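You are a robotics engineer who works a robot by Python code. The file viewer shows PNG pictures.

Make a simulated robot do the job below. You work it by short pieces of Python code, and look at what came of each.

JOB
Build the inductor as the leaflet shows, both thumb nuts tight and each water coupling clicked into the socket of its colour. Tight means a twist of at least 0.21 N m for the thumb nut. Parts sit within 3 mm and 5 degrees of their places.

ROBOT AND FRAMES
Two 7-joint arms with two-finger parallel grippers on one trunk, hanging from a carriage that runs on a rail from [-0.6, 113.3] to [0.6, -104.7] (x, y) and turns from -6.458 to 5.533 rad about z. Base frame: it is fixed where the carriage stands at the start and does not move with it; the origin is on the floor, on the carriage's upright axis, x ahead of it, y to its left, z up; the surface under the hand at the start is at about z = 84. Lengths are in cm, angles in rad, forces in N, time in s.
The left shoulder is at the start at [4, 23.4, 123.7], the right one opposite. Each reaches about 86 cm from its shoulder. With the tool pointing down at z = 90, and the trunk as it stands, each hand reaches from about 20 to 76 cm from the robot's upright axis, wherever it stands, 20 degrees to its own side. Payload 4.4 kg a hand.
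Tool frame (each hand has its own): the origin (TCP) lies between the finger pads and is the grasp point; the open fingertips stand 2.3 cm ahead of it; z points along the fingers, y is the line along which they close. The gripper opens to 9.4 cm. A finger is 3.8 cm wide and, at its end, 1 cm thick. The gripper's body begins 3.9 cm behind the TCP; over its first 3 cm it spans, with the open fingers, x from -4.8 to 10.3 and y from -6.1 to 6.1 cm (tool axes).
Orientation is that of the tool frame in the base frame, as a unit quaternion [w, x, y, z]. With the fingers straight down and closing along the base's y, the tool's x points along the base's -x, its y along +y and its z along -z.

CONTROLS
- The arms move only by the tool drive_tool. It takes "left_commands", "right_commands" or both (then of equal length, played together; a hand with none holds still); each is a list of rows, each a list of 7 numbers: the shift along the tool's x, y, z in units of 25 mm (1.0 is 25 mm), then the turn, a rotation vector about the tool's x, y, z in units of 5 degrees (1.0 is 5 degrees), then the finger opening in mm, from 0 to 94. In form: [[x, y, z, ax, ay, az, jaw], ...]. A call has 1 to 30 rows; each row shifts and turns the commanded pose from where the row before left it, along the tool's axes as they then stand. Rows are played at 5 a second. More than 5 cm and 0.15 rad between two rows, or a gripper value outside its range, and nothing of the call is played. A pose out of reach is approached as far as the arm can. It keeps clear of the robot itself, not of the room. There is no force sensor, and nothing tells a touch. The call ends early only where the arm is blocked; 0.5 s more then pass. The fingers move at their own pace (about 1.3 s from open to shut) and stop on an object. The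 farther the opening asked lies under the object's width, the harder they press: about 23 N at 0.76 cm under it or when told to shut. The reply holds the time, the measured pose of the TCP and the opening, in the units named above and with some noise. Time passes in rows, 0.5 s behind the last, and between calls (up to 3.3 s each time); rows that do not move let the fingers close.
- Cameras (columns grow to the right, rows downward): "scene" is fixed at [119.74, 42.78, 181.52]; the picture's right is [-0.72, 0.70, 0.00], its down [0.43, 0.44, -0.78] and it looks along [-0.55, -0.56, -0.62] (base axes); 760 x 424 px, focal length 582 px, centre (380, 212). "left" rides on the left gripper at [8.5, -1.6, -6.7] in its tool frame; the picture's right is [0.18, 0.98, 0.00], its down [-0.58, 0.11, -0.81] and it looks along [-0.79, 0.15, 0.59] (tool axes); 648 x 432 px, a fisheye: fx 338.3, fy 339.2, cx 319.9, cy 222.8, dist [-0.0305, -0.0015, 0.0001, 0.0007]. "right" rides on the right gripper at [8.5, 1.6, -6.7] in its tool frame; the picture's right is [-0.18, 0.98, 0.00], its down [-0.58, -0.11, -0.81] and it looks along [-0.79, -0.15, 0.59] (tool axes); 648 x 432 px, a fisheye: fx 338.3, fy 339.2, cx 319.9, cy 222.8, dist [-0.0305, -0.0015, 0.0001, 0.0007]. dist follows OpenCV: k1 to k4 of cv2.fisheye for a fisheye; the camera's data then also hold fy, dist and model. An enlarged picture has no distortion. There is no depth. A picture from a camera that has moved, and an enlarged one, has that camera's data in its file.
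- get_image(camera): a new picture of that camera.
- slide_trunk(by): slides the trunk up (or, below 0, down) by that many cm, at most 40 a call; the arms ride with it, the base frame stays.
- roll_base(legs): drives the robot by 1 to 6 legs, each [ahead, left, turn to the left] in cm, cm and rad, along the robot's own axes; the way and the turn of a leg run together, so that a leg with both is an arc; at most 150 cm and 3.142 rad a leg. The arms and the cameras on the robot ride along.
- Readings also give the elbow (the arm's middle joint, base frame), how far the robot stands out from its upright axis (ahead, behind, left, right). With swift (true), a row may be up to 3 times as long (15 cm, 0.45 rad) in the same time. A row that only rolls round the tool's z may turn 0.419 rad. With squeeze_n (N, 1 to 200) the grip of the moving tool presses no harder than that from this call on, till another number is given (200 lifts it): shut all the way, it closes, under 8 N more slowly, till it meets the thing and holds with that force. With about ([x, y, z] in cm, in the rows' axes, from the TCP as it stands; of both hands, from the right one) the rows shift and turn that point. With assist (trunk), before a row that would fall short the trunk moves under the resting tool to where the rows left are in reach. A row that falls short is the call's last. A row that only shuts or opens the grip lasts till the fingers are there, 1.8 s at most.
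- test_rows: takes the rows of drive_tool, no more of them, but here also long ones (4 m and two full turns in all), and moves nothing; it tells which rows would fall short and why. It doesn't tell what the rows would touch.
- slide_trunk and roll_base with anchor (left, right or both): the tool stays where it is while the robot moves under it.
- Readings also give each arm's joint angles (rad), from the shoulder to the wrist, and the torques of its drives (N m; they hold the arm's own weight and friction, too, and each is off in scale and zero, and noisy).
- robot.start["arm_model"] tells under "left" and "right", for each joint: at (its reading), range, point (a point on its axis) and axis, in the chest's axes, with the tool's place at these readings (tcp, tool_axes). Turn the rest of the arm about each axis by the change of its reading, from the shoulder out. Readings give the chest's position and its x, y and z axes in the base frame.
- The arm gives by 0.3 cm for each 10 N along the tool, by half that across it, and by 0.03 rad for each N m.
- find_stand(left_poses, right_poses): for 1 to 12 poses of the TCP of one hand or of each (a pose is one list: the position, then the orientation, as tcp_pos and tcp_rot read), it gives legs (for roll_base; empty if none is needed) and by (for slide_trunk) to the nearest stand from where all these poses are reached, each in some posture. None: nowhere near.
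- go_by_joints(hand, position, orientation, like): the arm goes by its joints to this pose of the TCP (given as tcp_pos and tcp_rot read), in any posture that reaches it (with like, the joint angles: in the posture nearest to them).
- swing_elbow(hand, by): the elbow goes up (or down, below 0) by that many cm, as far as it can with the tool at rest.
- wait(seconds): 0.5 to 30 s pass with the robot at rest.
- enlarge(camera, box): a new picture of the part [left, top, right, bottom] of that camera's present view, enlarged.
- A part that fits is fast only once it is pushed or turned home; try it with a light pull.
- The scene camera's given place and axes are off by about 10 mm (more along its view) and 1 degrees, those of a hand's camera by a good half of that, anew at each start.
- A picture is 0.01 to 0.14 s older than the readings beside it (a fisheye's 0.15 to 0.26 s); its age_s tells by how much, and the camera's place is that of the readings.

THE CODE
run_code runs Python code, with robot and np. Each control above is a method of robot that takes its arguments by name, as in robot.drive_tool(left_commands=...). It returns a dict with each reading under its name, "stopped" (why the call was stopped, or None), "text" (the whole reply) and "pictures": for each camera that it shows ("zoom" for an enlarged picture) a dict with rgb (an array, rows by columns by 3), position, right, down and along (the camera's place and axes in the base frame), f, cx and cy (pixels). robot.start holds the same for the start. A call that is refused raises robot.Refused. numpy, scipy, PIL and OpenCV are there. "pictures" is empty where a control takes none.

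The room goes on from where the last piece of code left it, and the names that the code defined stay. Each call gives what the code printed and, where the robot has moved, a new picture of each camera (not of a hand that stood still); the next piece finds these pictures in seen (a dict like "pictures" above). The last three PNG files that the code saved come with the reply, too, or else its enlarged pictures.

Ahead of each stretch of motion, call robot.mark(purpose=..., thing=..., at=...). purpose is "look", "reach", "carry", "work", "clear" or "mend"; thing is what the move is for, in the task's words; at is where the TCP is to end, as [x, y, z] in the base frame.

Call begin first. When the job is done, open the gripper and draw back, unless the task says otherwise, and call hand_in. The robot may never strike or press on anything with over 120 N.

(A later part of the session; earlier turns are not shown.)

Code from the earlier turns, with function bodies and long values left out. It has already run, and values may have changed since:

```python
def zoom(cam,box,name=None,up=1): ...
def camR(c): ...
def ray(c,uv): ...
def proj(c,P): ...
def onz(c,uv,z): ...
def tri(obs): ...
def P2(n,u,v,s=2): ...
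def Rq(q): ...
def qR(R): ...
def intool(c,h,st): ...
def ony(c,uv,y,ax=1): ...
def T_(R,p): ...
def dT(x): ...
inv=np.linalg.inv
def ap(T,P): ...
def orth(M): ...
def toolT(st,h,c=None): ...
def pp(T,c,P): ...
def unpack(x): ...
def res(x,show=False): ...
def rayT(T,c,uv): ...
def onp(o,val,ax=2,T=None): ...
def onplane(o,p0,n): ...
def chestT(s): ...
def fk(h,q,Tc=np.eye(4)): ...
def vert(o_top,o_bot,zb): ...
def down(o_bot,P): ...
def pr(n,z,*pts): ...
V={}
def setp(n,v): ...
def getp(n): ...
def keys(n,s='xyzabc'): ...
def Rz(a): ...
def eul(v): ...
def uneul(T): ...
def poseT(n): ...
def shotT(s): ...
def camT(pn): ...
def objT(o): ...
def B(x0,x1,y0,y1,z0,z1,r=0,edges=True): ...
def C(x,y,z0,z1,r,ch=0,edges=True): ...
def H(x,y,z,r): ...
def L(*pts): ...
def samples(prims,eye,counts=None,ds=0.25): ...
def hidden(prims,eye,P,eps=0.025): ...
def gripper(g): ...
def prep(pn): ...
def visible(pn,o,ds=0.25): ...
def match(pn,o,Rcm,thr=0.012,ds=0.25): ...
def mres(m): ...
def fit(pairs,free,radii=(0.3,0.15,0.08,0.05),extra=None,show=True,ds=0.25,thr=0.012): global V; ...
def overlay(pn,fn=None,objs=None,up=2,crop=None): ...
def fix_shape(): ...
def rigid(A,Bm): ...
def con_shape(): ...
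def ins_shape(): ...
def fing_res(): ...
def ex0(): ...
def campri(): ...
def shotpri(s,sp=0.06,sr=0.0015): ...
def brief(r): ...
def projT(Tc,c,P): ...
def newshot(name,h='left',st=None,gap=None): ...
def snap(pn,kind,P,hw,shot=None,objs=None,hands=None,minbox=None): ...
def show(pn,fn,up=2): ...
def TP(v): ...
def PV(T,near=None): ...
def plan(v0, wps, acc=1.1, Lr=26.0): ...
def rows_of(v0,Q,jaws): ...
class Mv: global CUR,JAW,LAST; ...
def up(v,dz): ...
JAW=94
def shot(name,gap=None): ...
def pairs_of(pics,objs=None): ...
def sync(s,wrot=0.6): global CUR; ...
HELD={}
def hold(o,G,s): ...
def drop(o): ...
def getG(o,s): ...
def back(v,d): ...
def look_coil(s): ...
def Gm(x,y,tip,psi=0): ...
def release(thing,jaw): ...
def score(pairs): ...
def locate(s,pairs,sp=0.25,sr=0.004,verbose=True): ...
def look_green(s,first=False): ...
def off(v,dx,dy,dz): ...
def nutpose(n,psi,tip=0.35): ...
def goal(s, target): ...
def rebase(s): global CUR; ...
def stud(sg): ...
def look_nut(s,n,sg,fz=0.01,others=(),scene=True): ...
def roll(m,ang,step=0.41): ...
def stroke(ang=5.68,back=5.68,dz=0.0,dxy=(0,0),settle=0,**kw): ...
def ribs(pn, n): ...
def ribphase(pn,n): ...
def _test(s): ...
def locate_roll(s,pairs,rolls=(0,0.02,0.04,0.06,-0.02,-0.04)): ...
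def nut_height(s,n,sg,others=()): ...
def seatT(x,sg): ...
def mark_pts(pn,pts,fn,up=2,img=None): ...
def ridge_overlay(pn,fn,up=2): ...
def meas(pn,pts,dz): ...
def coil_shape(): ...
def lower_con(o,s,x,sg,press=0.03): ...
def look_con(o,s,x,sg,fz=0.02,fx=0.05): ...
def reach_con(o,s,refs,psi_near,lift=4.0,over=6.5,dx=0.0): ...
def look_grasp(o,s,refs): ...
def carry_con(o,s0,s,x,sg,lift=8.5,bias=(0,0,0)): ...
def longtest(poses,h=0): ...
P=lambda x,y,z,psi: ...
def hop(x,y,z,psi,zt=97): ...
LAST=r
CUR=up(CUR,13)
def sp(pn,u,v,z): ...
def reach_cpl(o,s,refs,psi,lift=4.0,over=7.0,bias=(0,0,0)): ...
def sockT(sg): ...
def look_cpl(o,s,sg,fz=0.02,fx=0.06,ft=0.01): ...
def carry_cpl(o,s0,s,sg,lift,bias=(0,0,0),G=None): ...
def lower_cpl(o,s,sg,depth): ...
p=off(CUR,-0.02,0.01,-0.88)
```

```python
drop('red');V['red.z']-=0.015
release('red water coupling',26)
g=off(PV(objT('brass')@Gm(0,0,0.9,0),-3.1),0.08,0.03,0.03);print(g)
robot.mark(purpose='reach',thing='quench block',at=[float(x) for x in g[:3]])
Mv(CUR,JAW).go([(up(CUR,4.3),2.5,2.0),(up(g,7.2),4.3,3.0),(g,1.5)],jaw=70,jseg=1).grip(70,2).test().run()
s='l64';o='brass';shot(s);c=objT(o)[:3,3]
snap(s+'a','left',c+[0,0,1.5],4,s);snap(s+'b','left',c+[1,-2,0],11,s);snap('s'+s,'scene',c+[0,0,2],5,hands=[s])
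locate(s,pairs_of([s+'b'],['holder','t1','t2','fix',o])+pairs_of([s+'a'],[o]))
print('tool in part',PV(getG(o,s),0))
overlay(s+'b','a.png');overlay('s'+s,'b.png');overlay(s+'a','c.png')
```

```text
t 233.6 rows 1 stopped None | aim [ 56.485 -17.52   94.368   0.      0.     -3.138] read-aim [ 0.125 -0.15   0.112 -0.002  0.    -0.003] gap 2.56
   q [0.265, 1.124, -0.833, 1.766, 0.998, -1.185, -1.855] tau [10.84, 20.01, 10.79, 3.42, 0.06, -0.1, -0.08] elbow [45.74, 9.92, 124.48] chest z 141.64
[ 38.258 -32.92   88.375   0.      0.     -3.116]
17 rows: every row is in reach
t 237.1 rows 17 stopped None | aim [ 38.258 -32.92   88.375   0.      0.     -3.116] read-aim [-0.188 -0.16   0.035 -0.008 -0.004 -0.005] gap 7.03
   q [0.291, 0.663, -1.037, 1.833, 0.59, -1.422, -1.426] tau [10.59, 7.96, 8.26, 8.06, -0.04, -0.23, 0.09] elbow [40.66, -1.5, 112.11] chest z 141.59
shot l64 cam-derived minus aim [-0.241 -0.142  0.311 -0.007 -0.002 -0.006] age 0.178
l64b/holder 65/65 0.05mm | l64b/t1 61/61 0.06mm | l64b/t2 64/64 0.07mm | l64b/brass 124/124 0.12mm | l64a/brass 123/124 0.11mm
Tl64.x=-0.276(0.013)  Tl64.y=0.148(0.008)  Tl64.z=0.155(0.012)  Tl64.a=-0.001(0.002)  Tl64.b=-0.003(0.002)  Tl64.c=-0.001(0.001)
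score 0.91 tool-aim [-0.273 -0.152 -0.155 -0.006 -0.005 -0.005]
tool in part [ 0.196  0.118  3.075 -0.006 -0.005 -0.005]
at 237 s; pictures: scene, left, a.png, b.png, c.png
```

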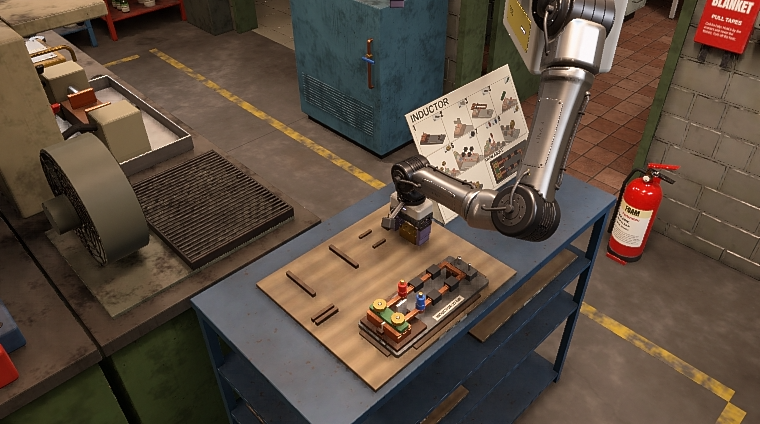

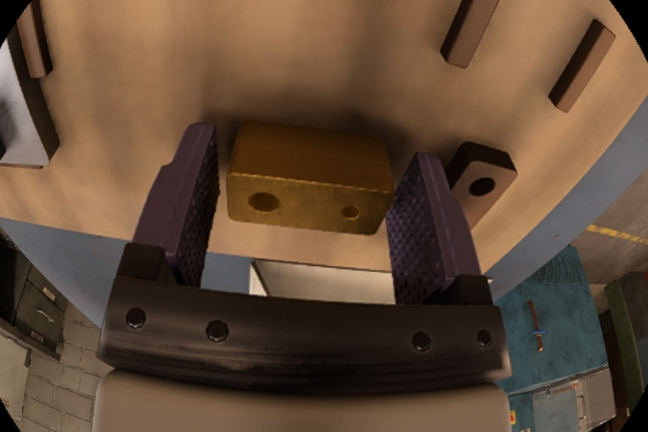

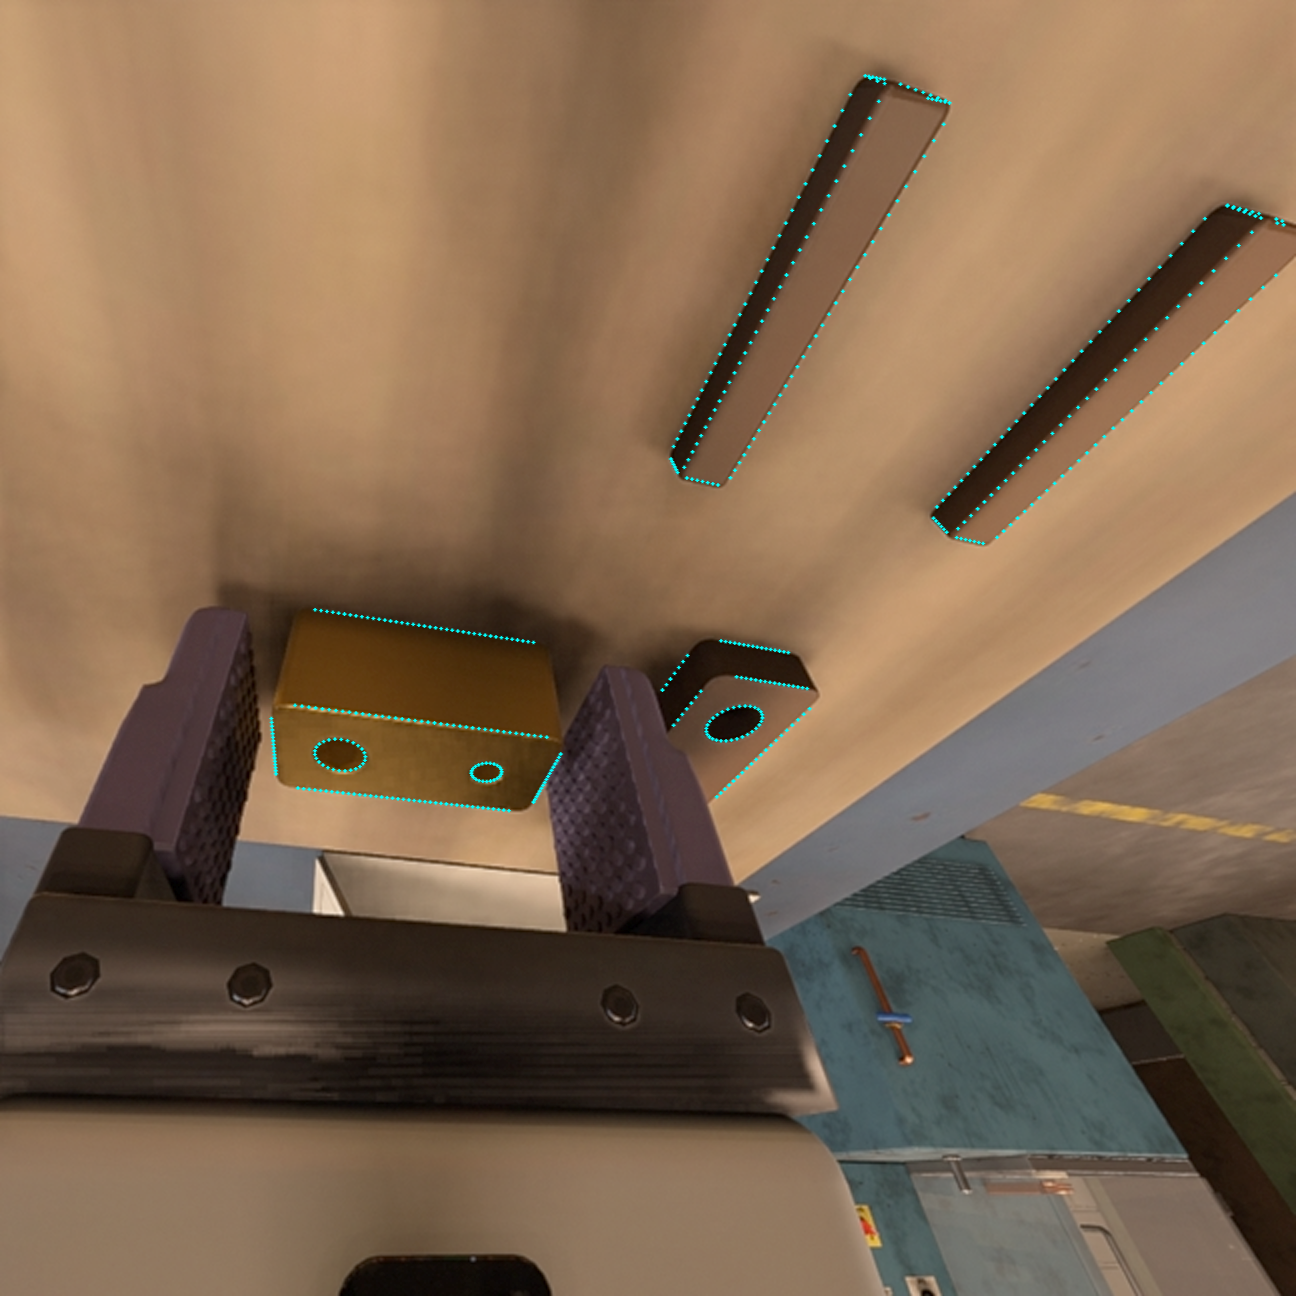

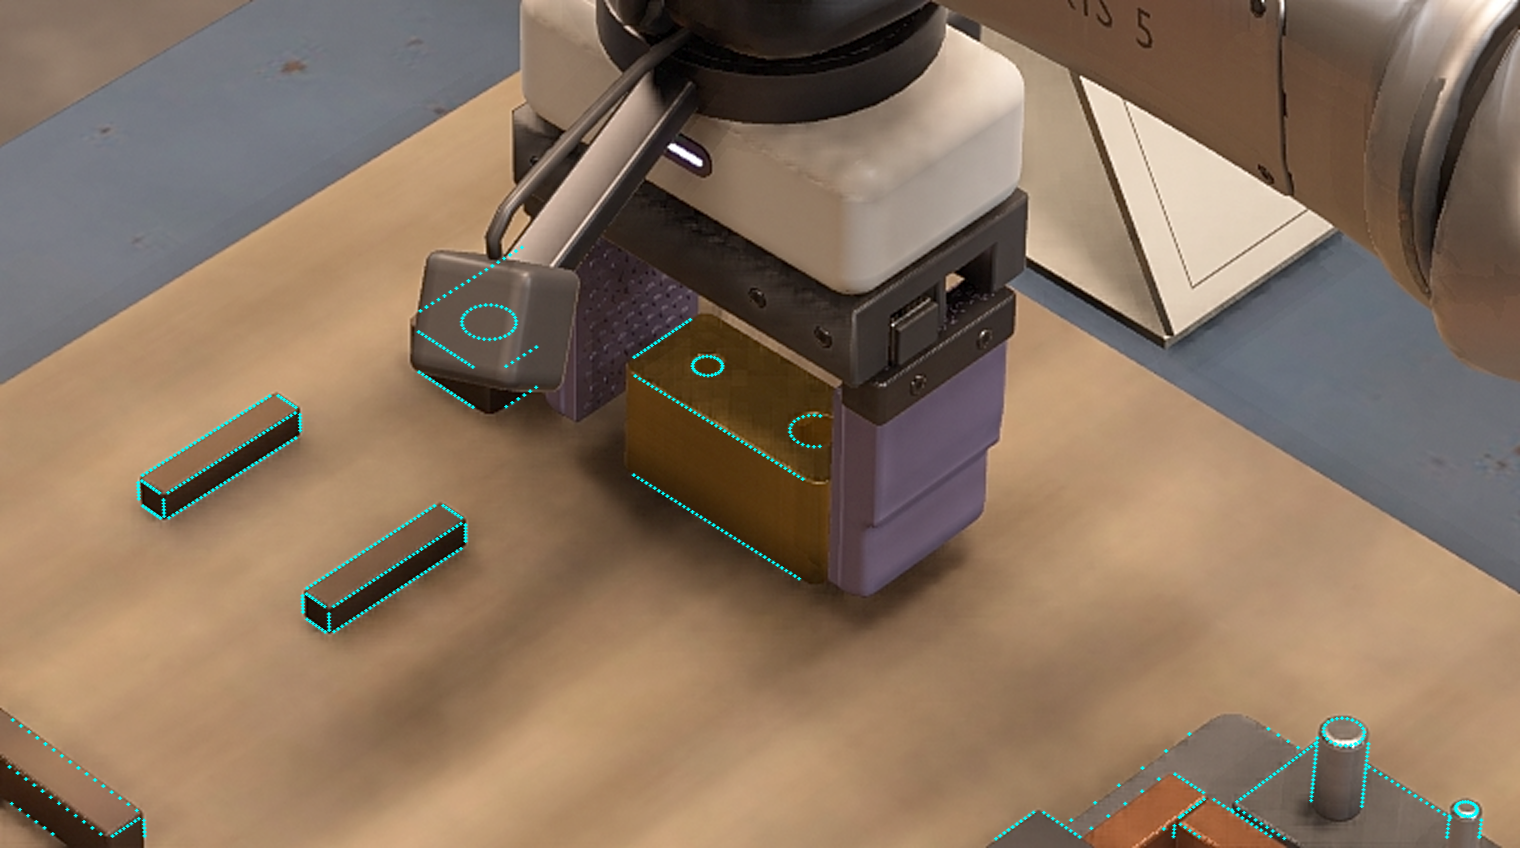

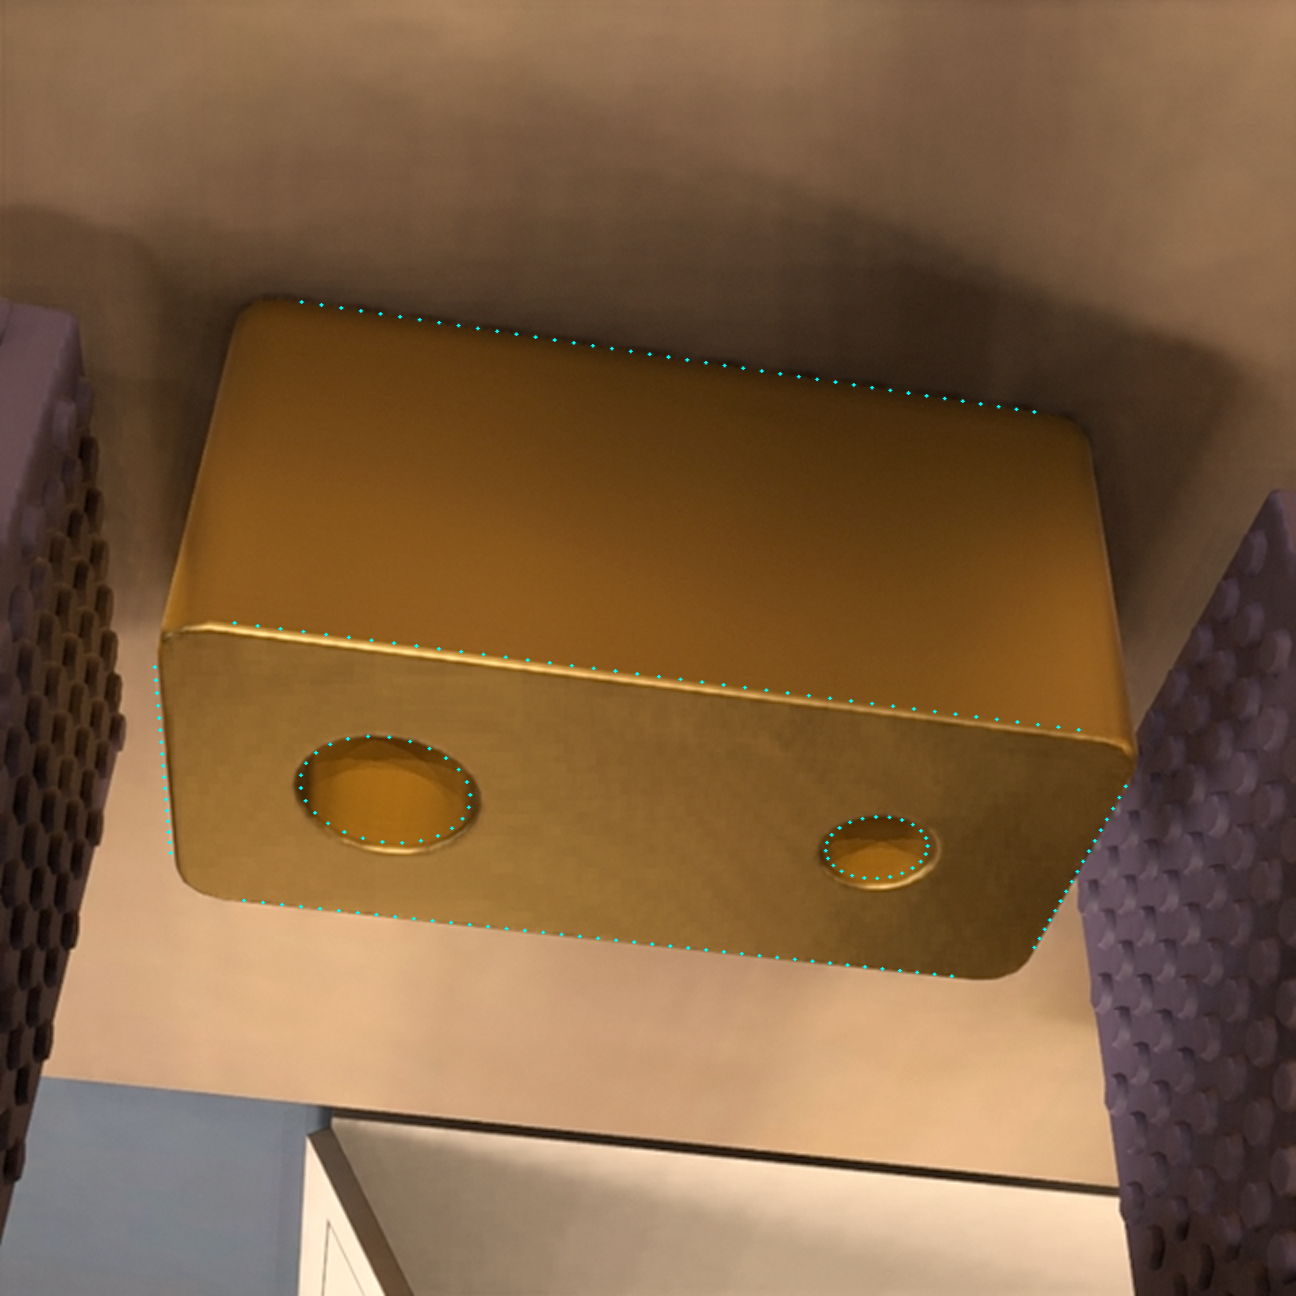

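```python
s='l64';o='brass'
snap('l64c','left',objT(o)[:3,3]+[0,0,2.7],2.8,s)
prs=pairs_of([s+'b'],['holder','t1','t2',o])+pairs_of([s+'a','l64c','s'+s,'sl49'],[o])
V['qh1']=0.54;V['qh2']=0.35
fit(prs,dict(shotpri(s,0.3,0.004),**{'brass.x':0.05,'brass.y':0.05,'brass.c':0.01,'qx':0.02,'qy':0.02,'qz':0.04,'qh1':0.03,'qh2':0.03}),(0.06,0.04,0.03))
gv=PV(getG(o,s),0);print('tool in part',gv)
overlay('l64c','a.png')
def pinT(): return objT('fix')@T_(np.eye(3),[V['pinx'],0,V['pez']])
G=TP([gv[0],0,gv[2],gv[3],gv[4],0])
p=PV(pinT()@G,0);p[3:5]=0;print(p)
def smooth(t): t=np.clip(t,0,1);return t*t*(3-2*t)
def trap(n,a,b,r):
    t=np.linspace(0,n,n*50+1);v=np.clip(np.minimum(t-a,b-t)/r,0,1);x=np.cumsum(v);x/=x[-1];return x[50::50]
def brass_path(v0,p,hover):
    n=28;Q=np.tile(v0,(n,1)).astype(float)
    lift=(92.7-85.145);zt=v0[2]+lift;k=np.arange(1,n+1)
    Q[:,2]=v0[2]+lift*trap(n,0,9,3.5)-(zt-p[2]-hover)*trap(n,23,28,2)
    for j in (0,1): Q[:,j]=v0[j]+(p[j]-v0[j])*trap(n,5,22,6)
    Q[:,5]=v0[5]+(p[5]-v0[5])*trap(n,1.8,25.2,2.0)
    return Q
v0=CUR.copy();v0[:3]=shotT(s)[:3,3]
Q=brass_path(v0,p,2.01+0.9);print(np.c_[Q[:,[0,1,2,5]],np.diff(np.r_[v0[5],Q[:,5]])])
print(robot.test_rows(left_commands=rows_of(v0,Q,[0]*len(Q)))['text'])
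```

```text
l64b/holder 65/65 0.08mm | l64b/t1 61/61 0.06mm | l64b/t2 64/64 0.07mm | l64b/brass 124/124 0.18mm | l64a/brass 124/124 0.05mm | l64c/brass 114/116 0.05mm | sl64/brass 87/87 0.14mm | sl49/brass 123/123 0.09mm
Tl64.x=-0.272(0.013)  Tl64.y=0.143(0.011)  Tl64.z=0.138(0.014)  Tl64.a=-0.000(0.002)  Tl64.b=-0.004(0.002)  Tl64.c=-0.001(0.001)  brass.x=38.163(0.010)  brass.y=-32.953(0.011)  brass.c=3.166(0.003)  qx=1.294(0.007)  qy=2.788(0.008)  qz=2.744(0.010)  qh1=0.532(0.007)  qh2=0.349(0.007)
tool in part [ 0.177  0.109  3.091 -0.007 -0.006 -0.005]
[ 39.394 -14.996  91.129   0.      0.      0.006]
[[ 37.988 -33.067  88.437  -3.116   0.   ]
 [ 37.988 -33.067  89.029  -3.115   0.002]
 [ 37.988 -33.067  90.014  -3.063   0.052]
 [ 37.988 -33.067  91.341  -2.94    0.123]
 [ 37.988 -33.067  92.715  -2.794   0.146]
 [ 37.999 -32.927  94.037  -2.648   0.146]
 [ 38.031 -32.514  95.014  -2.502   0.146]
 [ 38.085 -31.827  95.599  -2.356   0.146]
 [ 38.159 -30.866  95.791  -2.21    0.146]
 [ 38.255 -29.631  95.791  -2.065   0.146]
 [ 38.373 -28.122  95.791  -1.919   0.146]
 [ 38.501 -26.479  95.791  -1.773   0.146]
 [ 38.628 -24.837  95.791  -1.627   0.146]
 [ 38.756 -23.194  95.791  -1.481   0.146]
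 [ 38.884 -21.551  95.791  -1.335   0.146]
 [ 39.012 -19.908  95.791  -1.189   0.146]
 [ 39.128 -18.405  95.791  -1.043   0.146]
 [ 39.224 -17.176  95.791  -0.897   0.146]
 [ 39.298 -16.22   95.791  -0.751   0.146]
 [ 39.351 -15.538  95.791  -0.606   0.146]
 [ 39.383 -15.13   95.791  -0.46    0.146]
 [ 39.394 -14.996  95.791  -0.314   0.146]
 [ 39.394 -14.996  95.791  -0.168   0.146]
 [ 39.394 -14.996  95.642  -0.046   0.122]
 [ 39.394 -14.996  95.201   0.004   0.05 ]
 [ 39.394 -14.996  94.617   0.006   0.001]
 [ 39.394 -14.996  94.182   0.006   0.   ]
 [ 39.394 -14.996  94.039   0.006   0.   ]]
every row is in reach
at 237 s; pictures: scene, a.png
```

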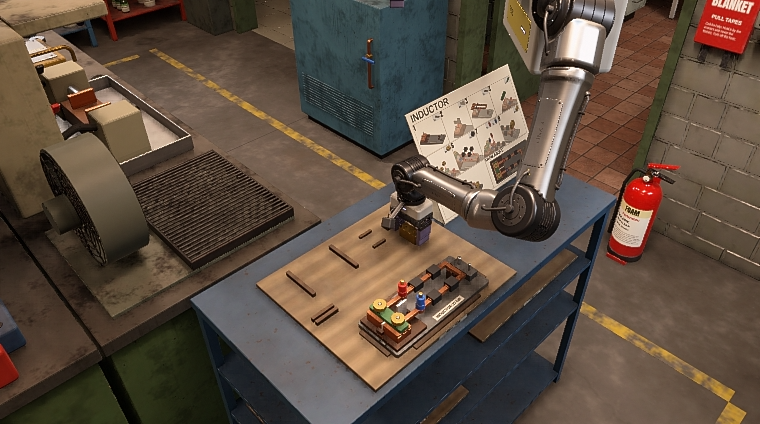

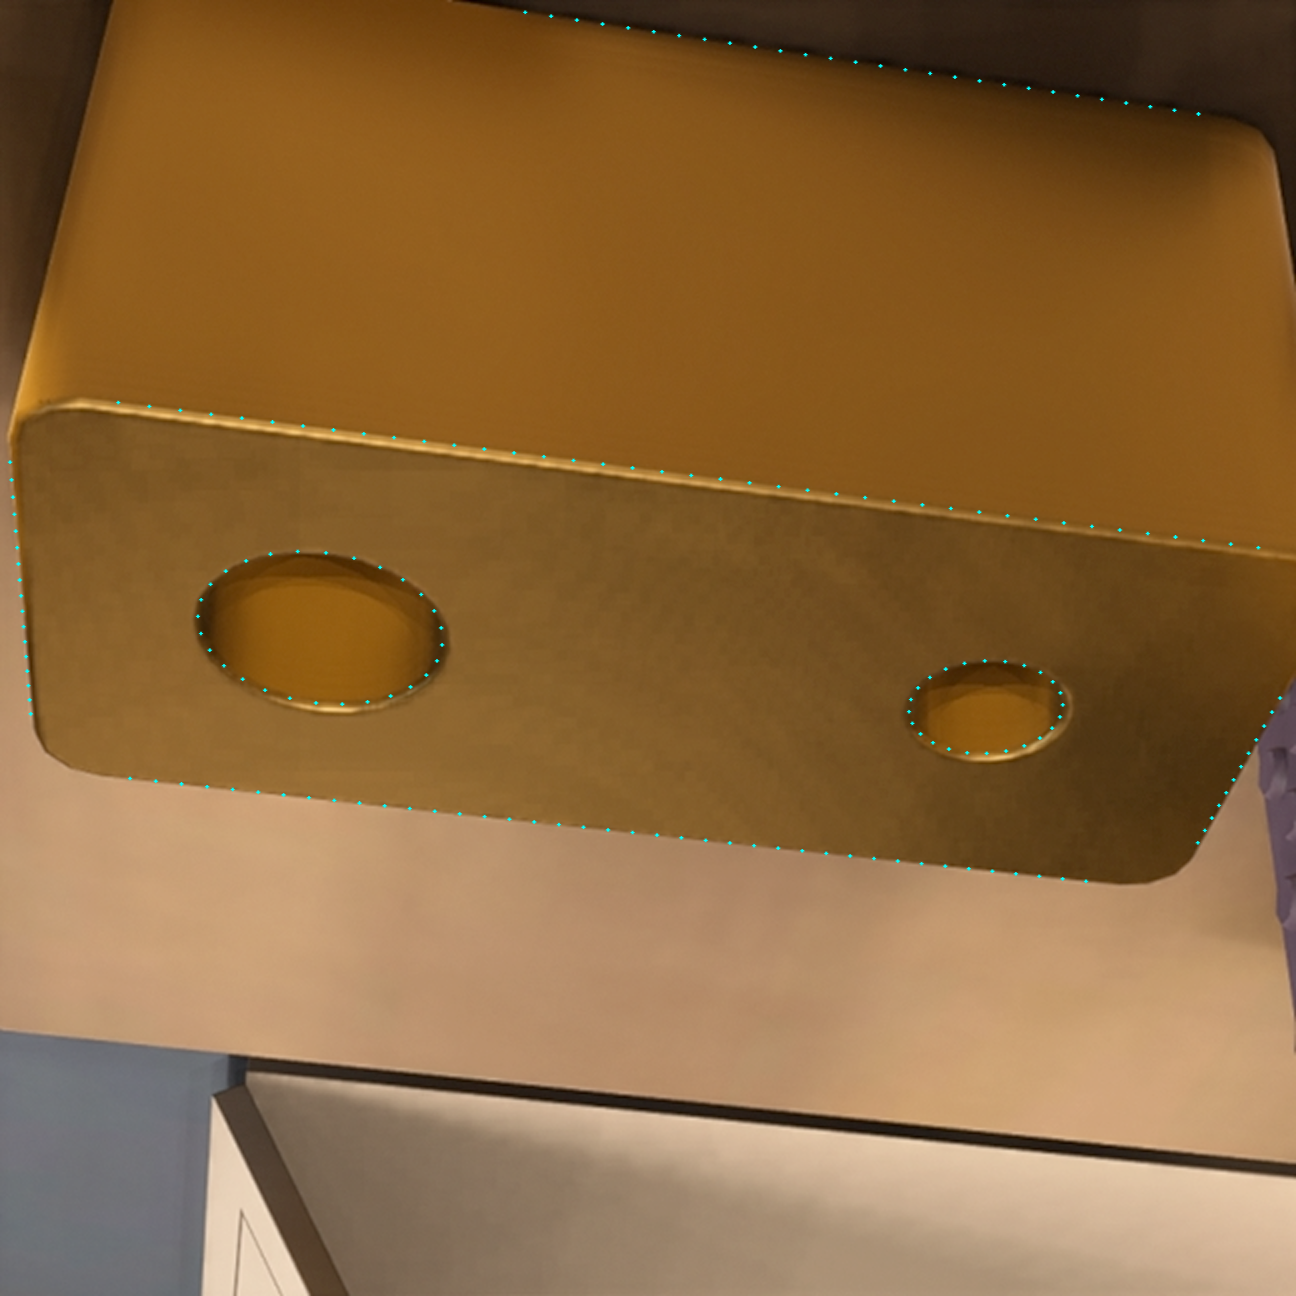

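```python
rebase('l64')
Mv(CUR,JAW).grip(0).run()
assert 5.3<LAST['left_finger_gap']<5.7
robot.mark(purpose='carry',thing='quench block',at=[float(x) for x in p[:3]])
m=Mv(CUR,JAW)
for q in brass_path(CUR,off(p,-0.1,-0.1,0),2.01+1.0): m.Q.append(q);m.J.append(0)
m.grip(0,2).test().run()
def look_brass(s,fz=0.03,fx=0.06):
    o='brass';shot(s);HELD['s']=s;c=pinT()[:3,3];h=objT(o)[2,3]-c[2]
    snap(s+'a','left',c+[0,0,1+h*0.6],4.2,s);snap(s+'b','left',c+[1,0,0],9,s);snap('s'+s,'scene',c+[0,0,2],5,hands=[s])
    locate(s,pairs_of([s+'b'],['fix','coil','c1','c4'])+pairs_of([s+'a'],['fix','coil']))
    fit([(s+'a',o),(s+'b',o),('s'+s,o)],{o+'.x':fx,o+'.y':0.05,o+'.z':fz,o+'.b':0.01,o+'.a':0.005,o+'.c':0.01},(0.15,0.08,0.04))
    d=uneul(inv(pinT())@objT(o));print('block vs seat',d)
    overlay(s+'a','a.png');overlay('s'+s,'b.png');return d
shot('l65');hold('brass',G,'l65');look_brass('l65')
```

```text
t 238.3 rows 1 stopped None | aim [ 37.988 -33.067  88.236   0.      0.     -3.116] read-aim [ 0.062  0.017  0.184 -0.002  0.    -0.005] gap 5.61
   q [0.29, 0.663, -1.038, 1.836, 0.585, -1.421, -1.422] tau [10.93, 7.62, 8.05, 7.08, 0.03, -0.08, -0.03] elbow [40.21, -1.57, 112.3] chest z 141.59
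30 rows: every row is in reach
t 244.4 rows 30 stopped None | aim [ 39.294 -15.096  94.139   0.      0.      0.006] read-aim [ 0.226  0.216  0.111 -0.     0.002 -0.01 ] gap 5.61
   q [-0.489, 0.365, 0.093, 2.194, 0.37, -1.698, 0.866] tau [0.31, 8.68, 5.61, 10.11, 0.07, -0.14, -0.05] elbow [17.53, 9.18, 109.25] chest z 141.59
shot l65 cam-derived minus aim [ 0.287  0.165  0.272 -0.001  0.002 -0.009] age 0.202
shot l65 cam-derived minus aim [ 0.287  0.165  0.272 -0.001  0.002 -0.009] age 0.202
l65b/fix 253/263 0.13mm | l65b/coil 77/80 0.22mm | l65b/c1 39/39 0.10mm | l65b/c4 49/49 0.32mm | l65a/fix 143/148 0.11mm | l65a/coil 9/10 0.18mm
Tl65.x=-0.174(0.009)  Tl65.y=0.122(0.013)  Tl65.z=-0.132(0.018)  Tl65.a=0.000(0.002)  Tl65.b=-0.000(0.001)  Tl65.c=-0.001(0.001)
score 0.79 tool-aim [ 0.174  0.122  0.131 -0.001  0.002 -0.008]
l65a/brass 108/108 0.07mm | l65b/brass 108/108 0.07mm | sl65/brass 42/42 0.20mm
brass.x=-0.206(0.013)  brass.y=0.003(0.013)  brass.z=-3.118(0.009)  brass.b=0.005(0.004)  brass.a=0.007(0.004)  brass.c=0.006(0.005)
block vs seat [ 0.04   0.023  3.114  0.005  0.007 -0.001]
at 244 s; pictures: scene, left, a.png, b.png
```

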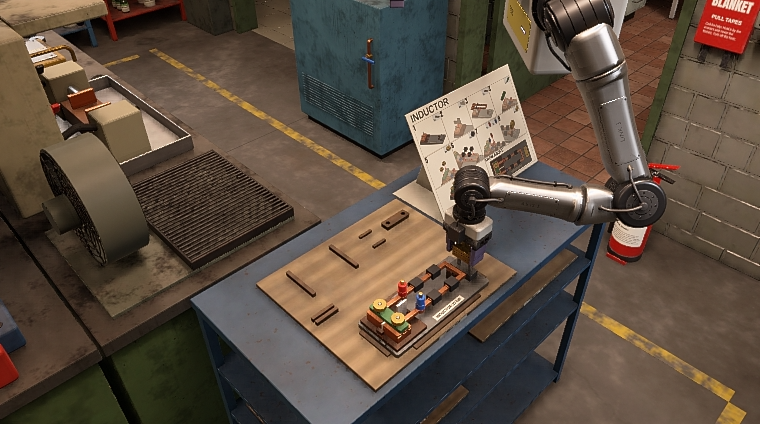

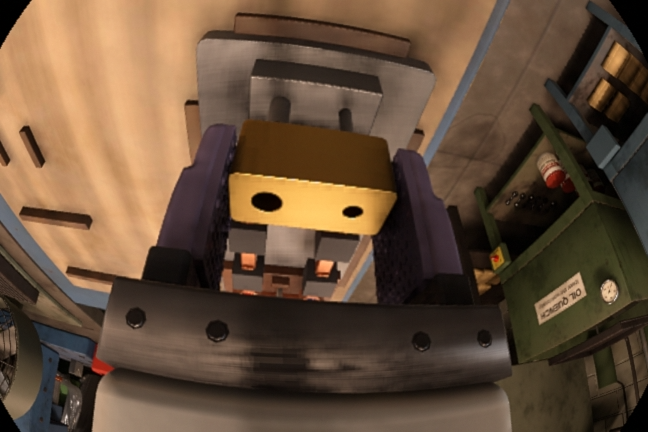

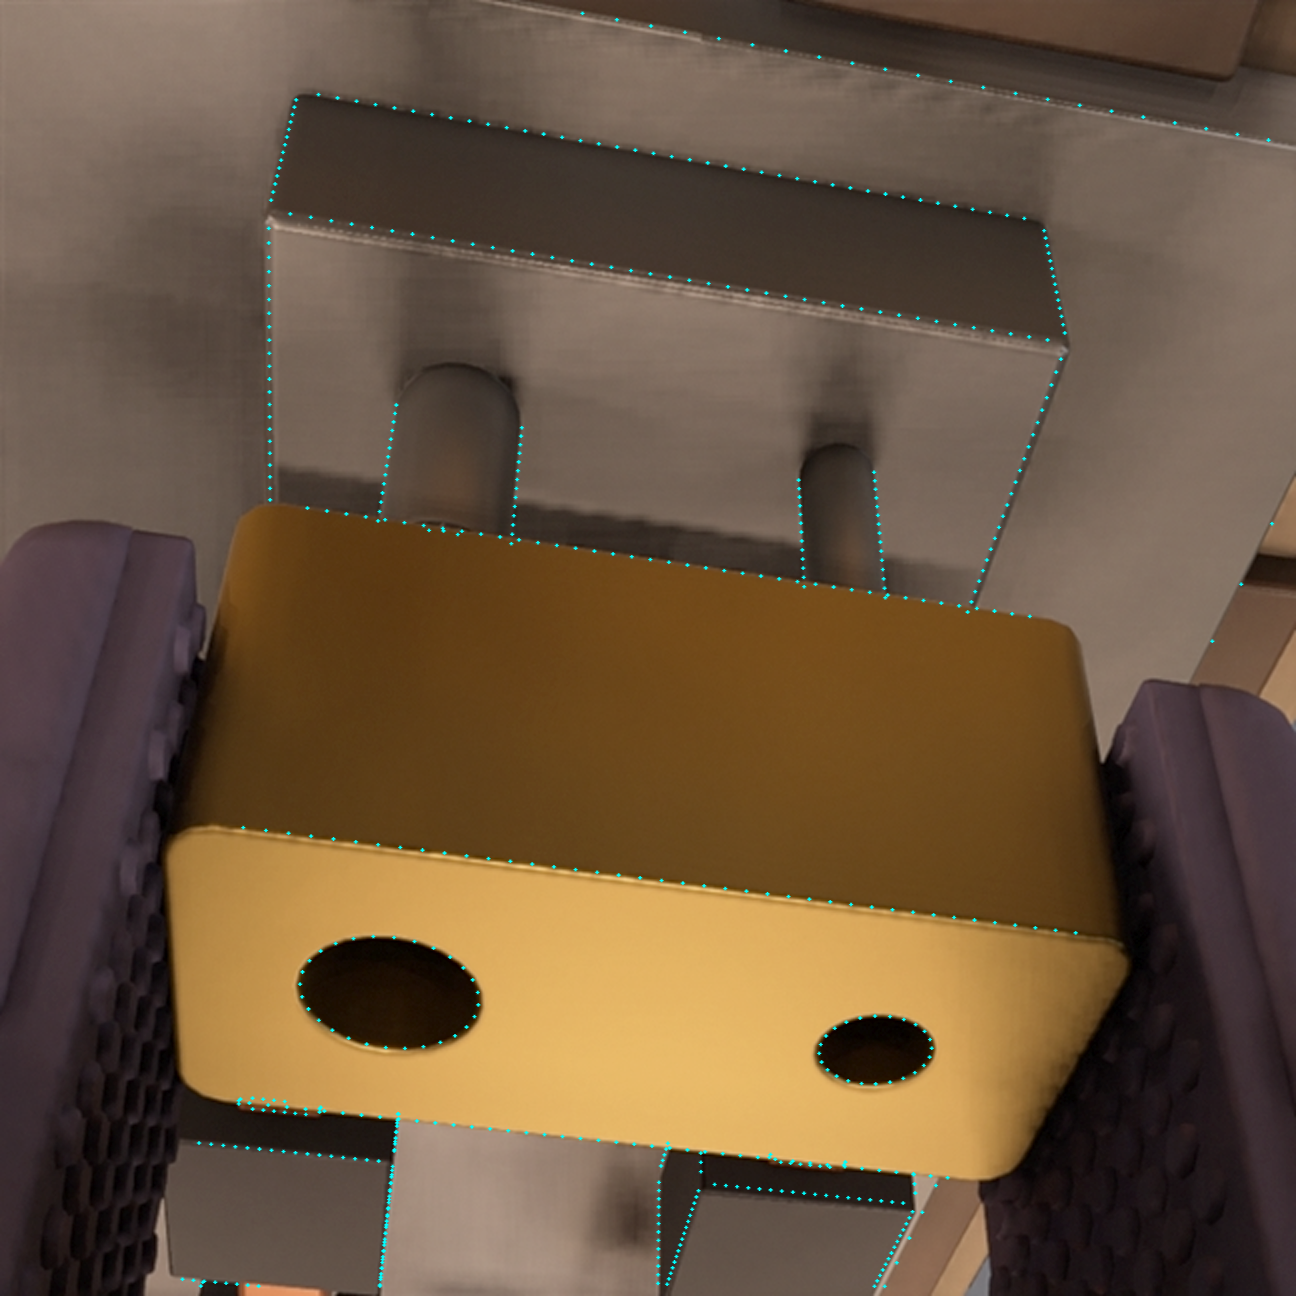

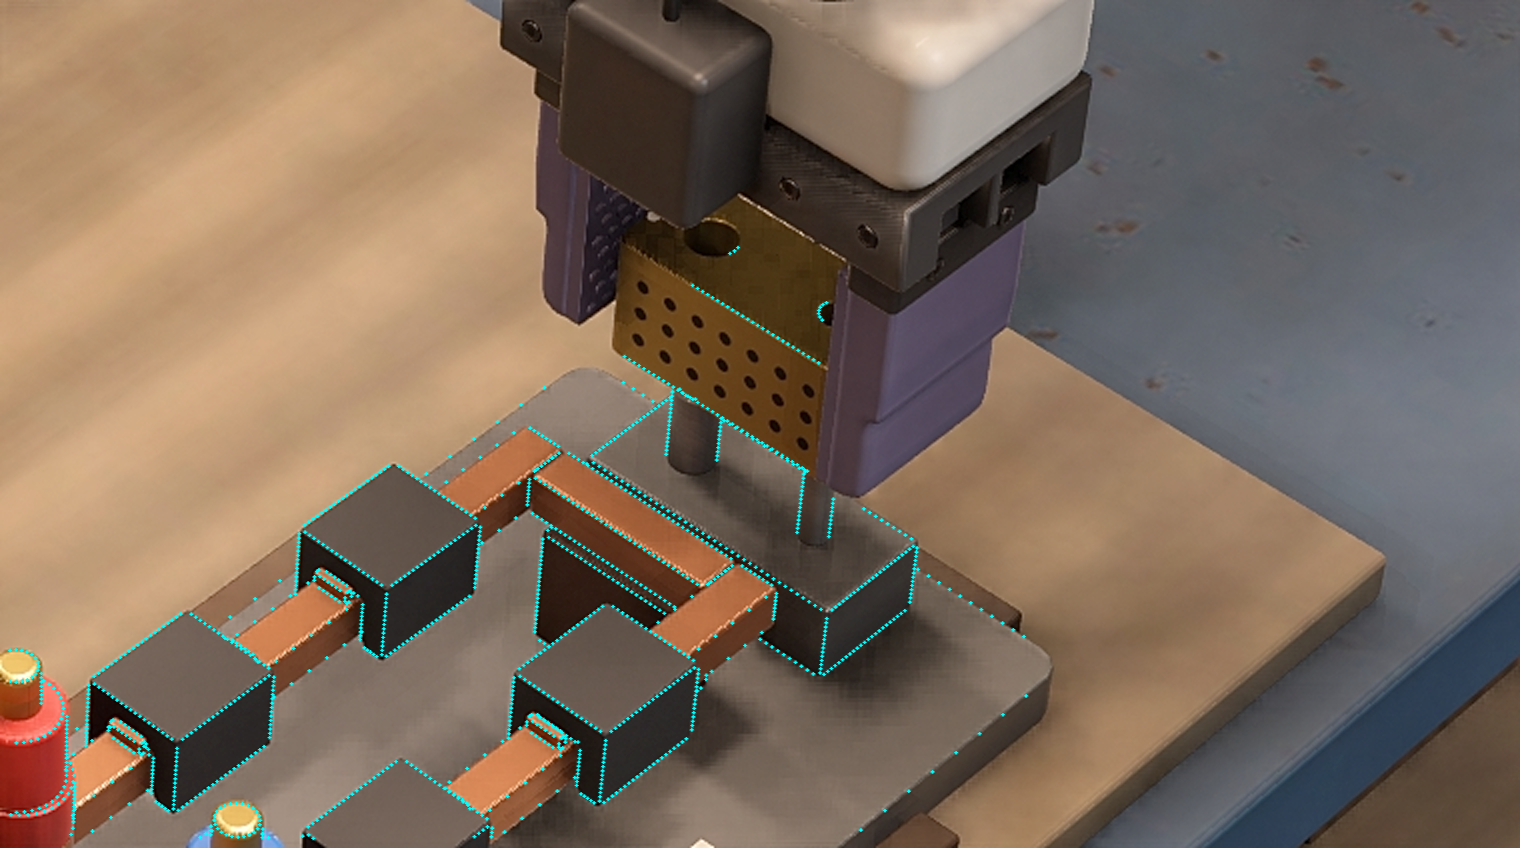

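```python
d=objT('brass')[:3,3]-pinT()[:3,3];rebase('l65');ps=off(CUR,-d[0],-d[1],-d[2]);print(d,ps)
Mv(CUR,JAW).go([(up(ps,2.25),0.5,0.15),(up(ps,1.5),0.4)],acc=0.5).grip(0,2).test().run()
look_brass('l66',fz=0.05,fx=0.02)
```

```text
[0.04  0.023 3.114] [ 39.428 -14.998  91.155   0.      0.      0.006]
7 rows: every row is in reach
t 245.9 rows 7 stopped None | aim [ 39.428 -14.998  92.655   0.      0.      0.006] read-aim [ 0.012  0.018  0.095  0.     0.    -0.01 ] gap 5.61
   q [-0.49, 0.356, 0.08, 2.152, 0.356, -1.655, 0.855] tau [0.06, 8.72, 5.99, 9.86, 0.13, -0.27, -0.05] elbow [17.19, 9.13, 109.12] chest z 141.59
shot l66 cam-derived minus aim [ 0.071  0.052  0.315 -0.001  0.003 -0.007] age 0.173
l66b/fix 159/159 0.10mm | l66b/coil 81/82 0.20mm | l66b/c1 61/61 0.22mm | l66b/c4 77/77 0.25mm | l66a/fix 119/119 0.10mm | l66a/coil 66/71 0.09mm
Tl66.x=0.028(0.009)  Tl66.y=0.044(0.012)  Tl66.z=-0.040(0.017)  Tl66.a=0.001(0.002)  Tl66.b=-0.002(0.002)  Tl66.c=0.001(0.001)
score 0.79 tool-aim [-0.028  0.044  0.04  -0.001  0.002 -0.008]
l66a/brass 108/108 0.03mm | l66b/brass 108/108 0.06mm | sl66/brass 39/39 0.11mm
brass.x=-0.198(0.010)  brass.y=0.001(0.013)  brass.z=-3.131(0.008)  brass.b=0.008(0.004)  brass.a=0.005(0.004)  brass.c=0.004(0.005)
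block vs seat [-0.019  0.041  1.527  0.004  0.009 -0.003]
at 246 s; pictures: scene, left, a.png, b.png
```

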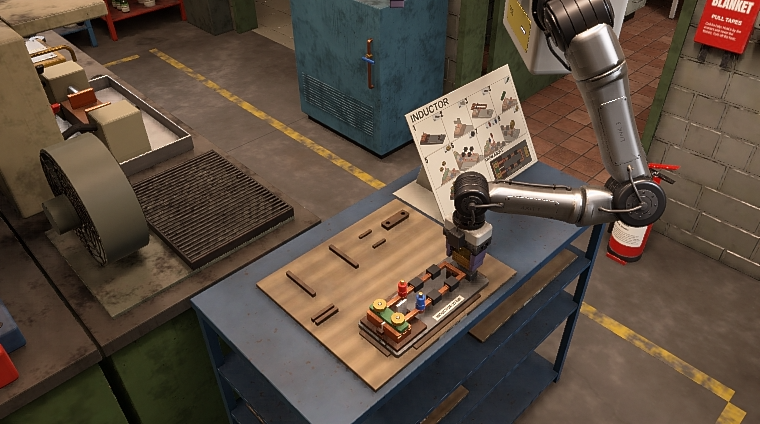

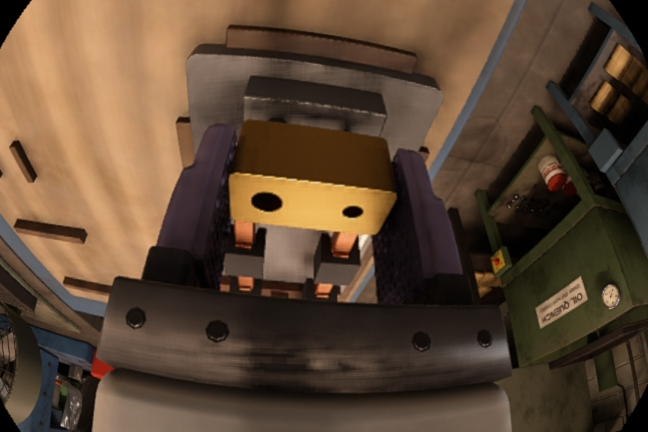

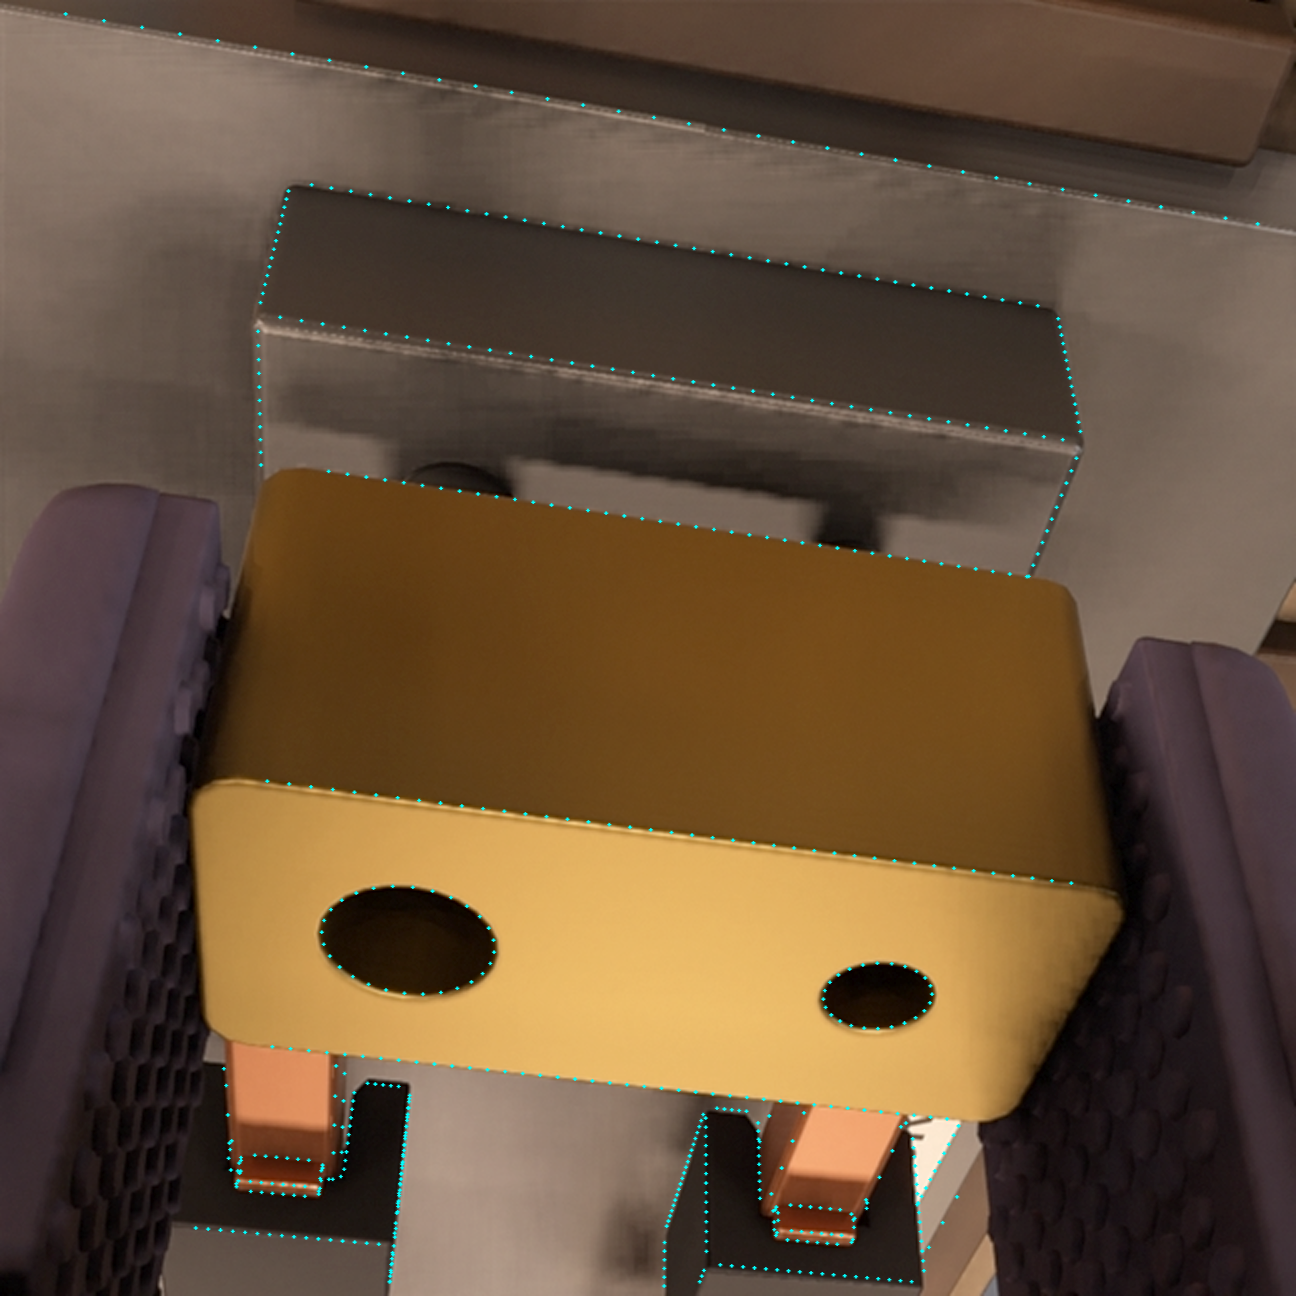

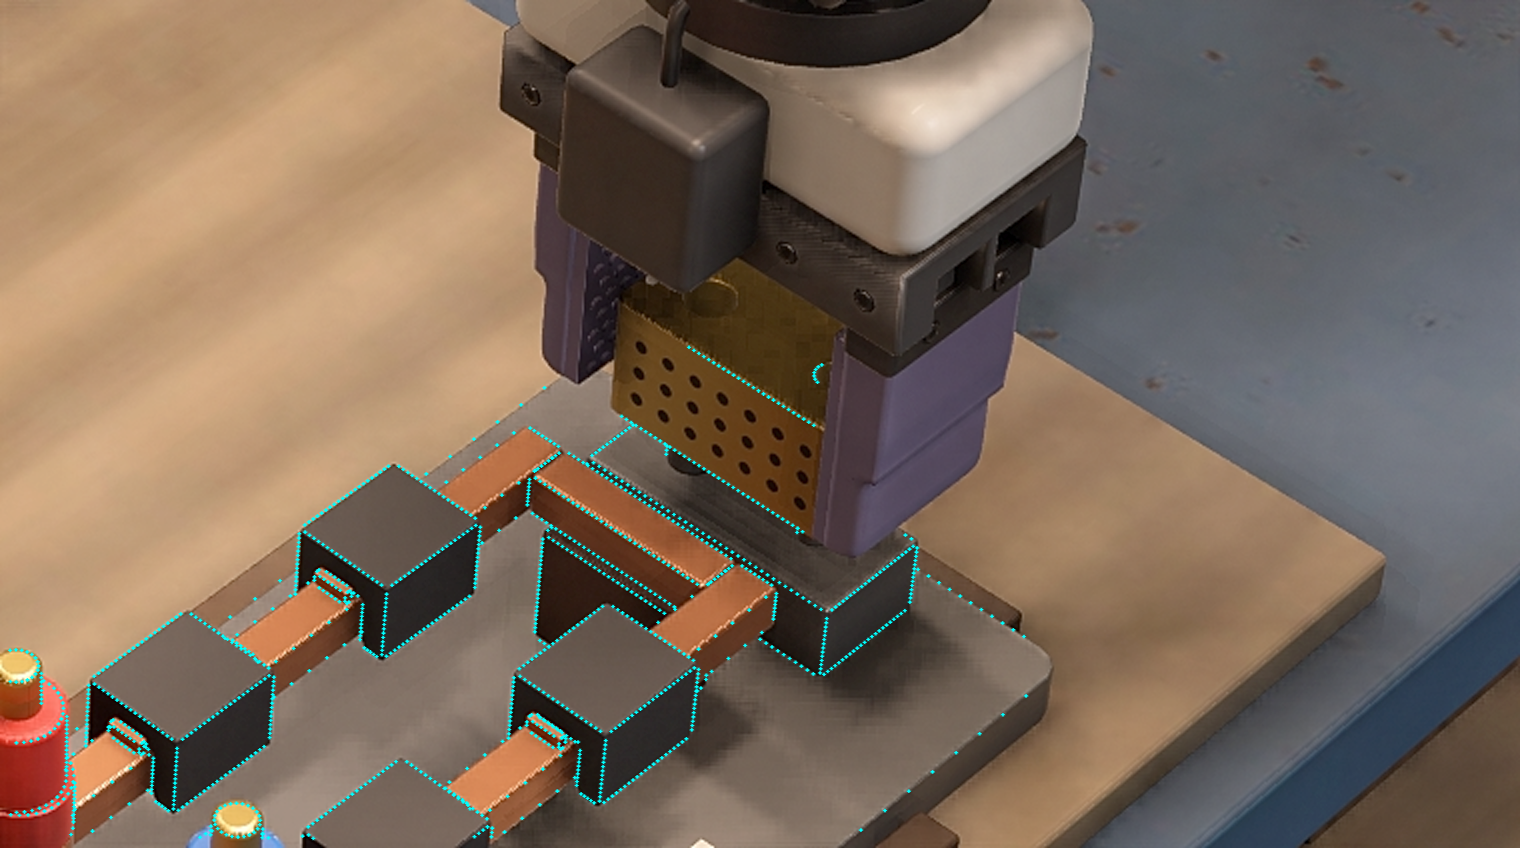

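```python
Mv(CUR,JAW).go([(off(ps,0.01,-0.03,-0.17),0.5)],acc=0.5).grip(0,2).test().run()
look_brass('l67',fz=0.05,fx=0.02)
```

```text
7 rows: every row is in reach
t 247.4 rows 7 stopped None | aim [ 39.438 -15.028  90.985   0.      0.      0.006] read-aim [ 0.042  0.098  0.365 -0.002 -0.    -0.01 ] gap 5.61
   q [-0.489, 0.349, 0.072, 2.11, 0.344, -1.614, 0.845] tau [0.3, 8.05, 4.84, 7.98, -0.26, -0.17, 0.02] elbow [17.08, 8.87, 109.13] chest z 141.59
shot l67 cam-derived minus aim [ 0.141  0.048  0.529 -0.002  0.004 -0.009] age 0.178
l67b/fix 125/126 0.14mm | l67b/coil 138/142 0.25mm | l67b/c1 38/38 0.21mm | l67b/c4 48/49 0.30mm | l67a/fix 111/111 0.08mm | l67a/coil 133/142 0.17mm
Tl67.x=-0.002(0.009)  Tl67.y=0.073(0.011)  Tl67.z=-0.347(0.014)  Tl67.a=0.002(0.002)  Tl67.b=-0.001(0.002)  Tl67.c=-0.000(0.001)
score 0.76 tool-aim [ 0.003  0.073  0.347 -0.003  0.003 -0.009]
l67a/brass 108/108 0.06mm | l67b/brass 100/108 0.08mm | sl67/brass 39/39 0.34mm
brass.x=-0.198(0.013)  brass.y=0.000(0.013)  brass.z=-3.118(0.010)  brass.b=0.004(0.004)  brass.a=0.005(0.004)  brass.c=0.006(0.005)
block vs seat [ 0.018  0.033  0.178  0.002  0.007 -0.002]
at 247 s; pictures: scene, left, a.png, b.png
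```

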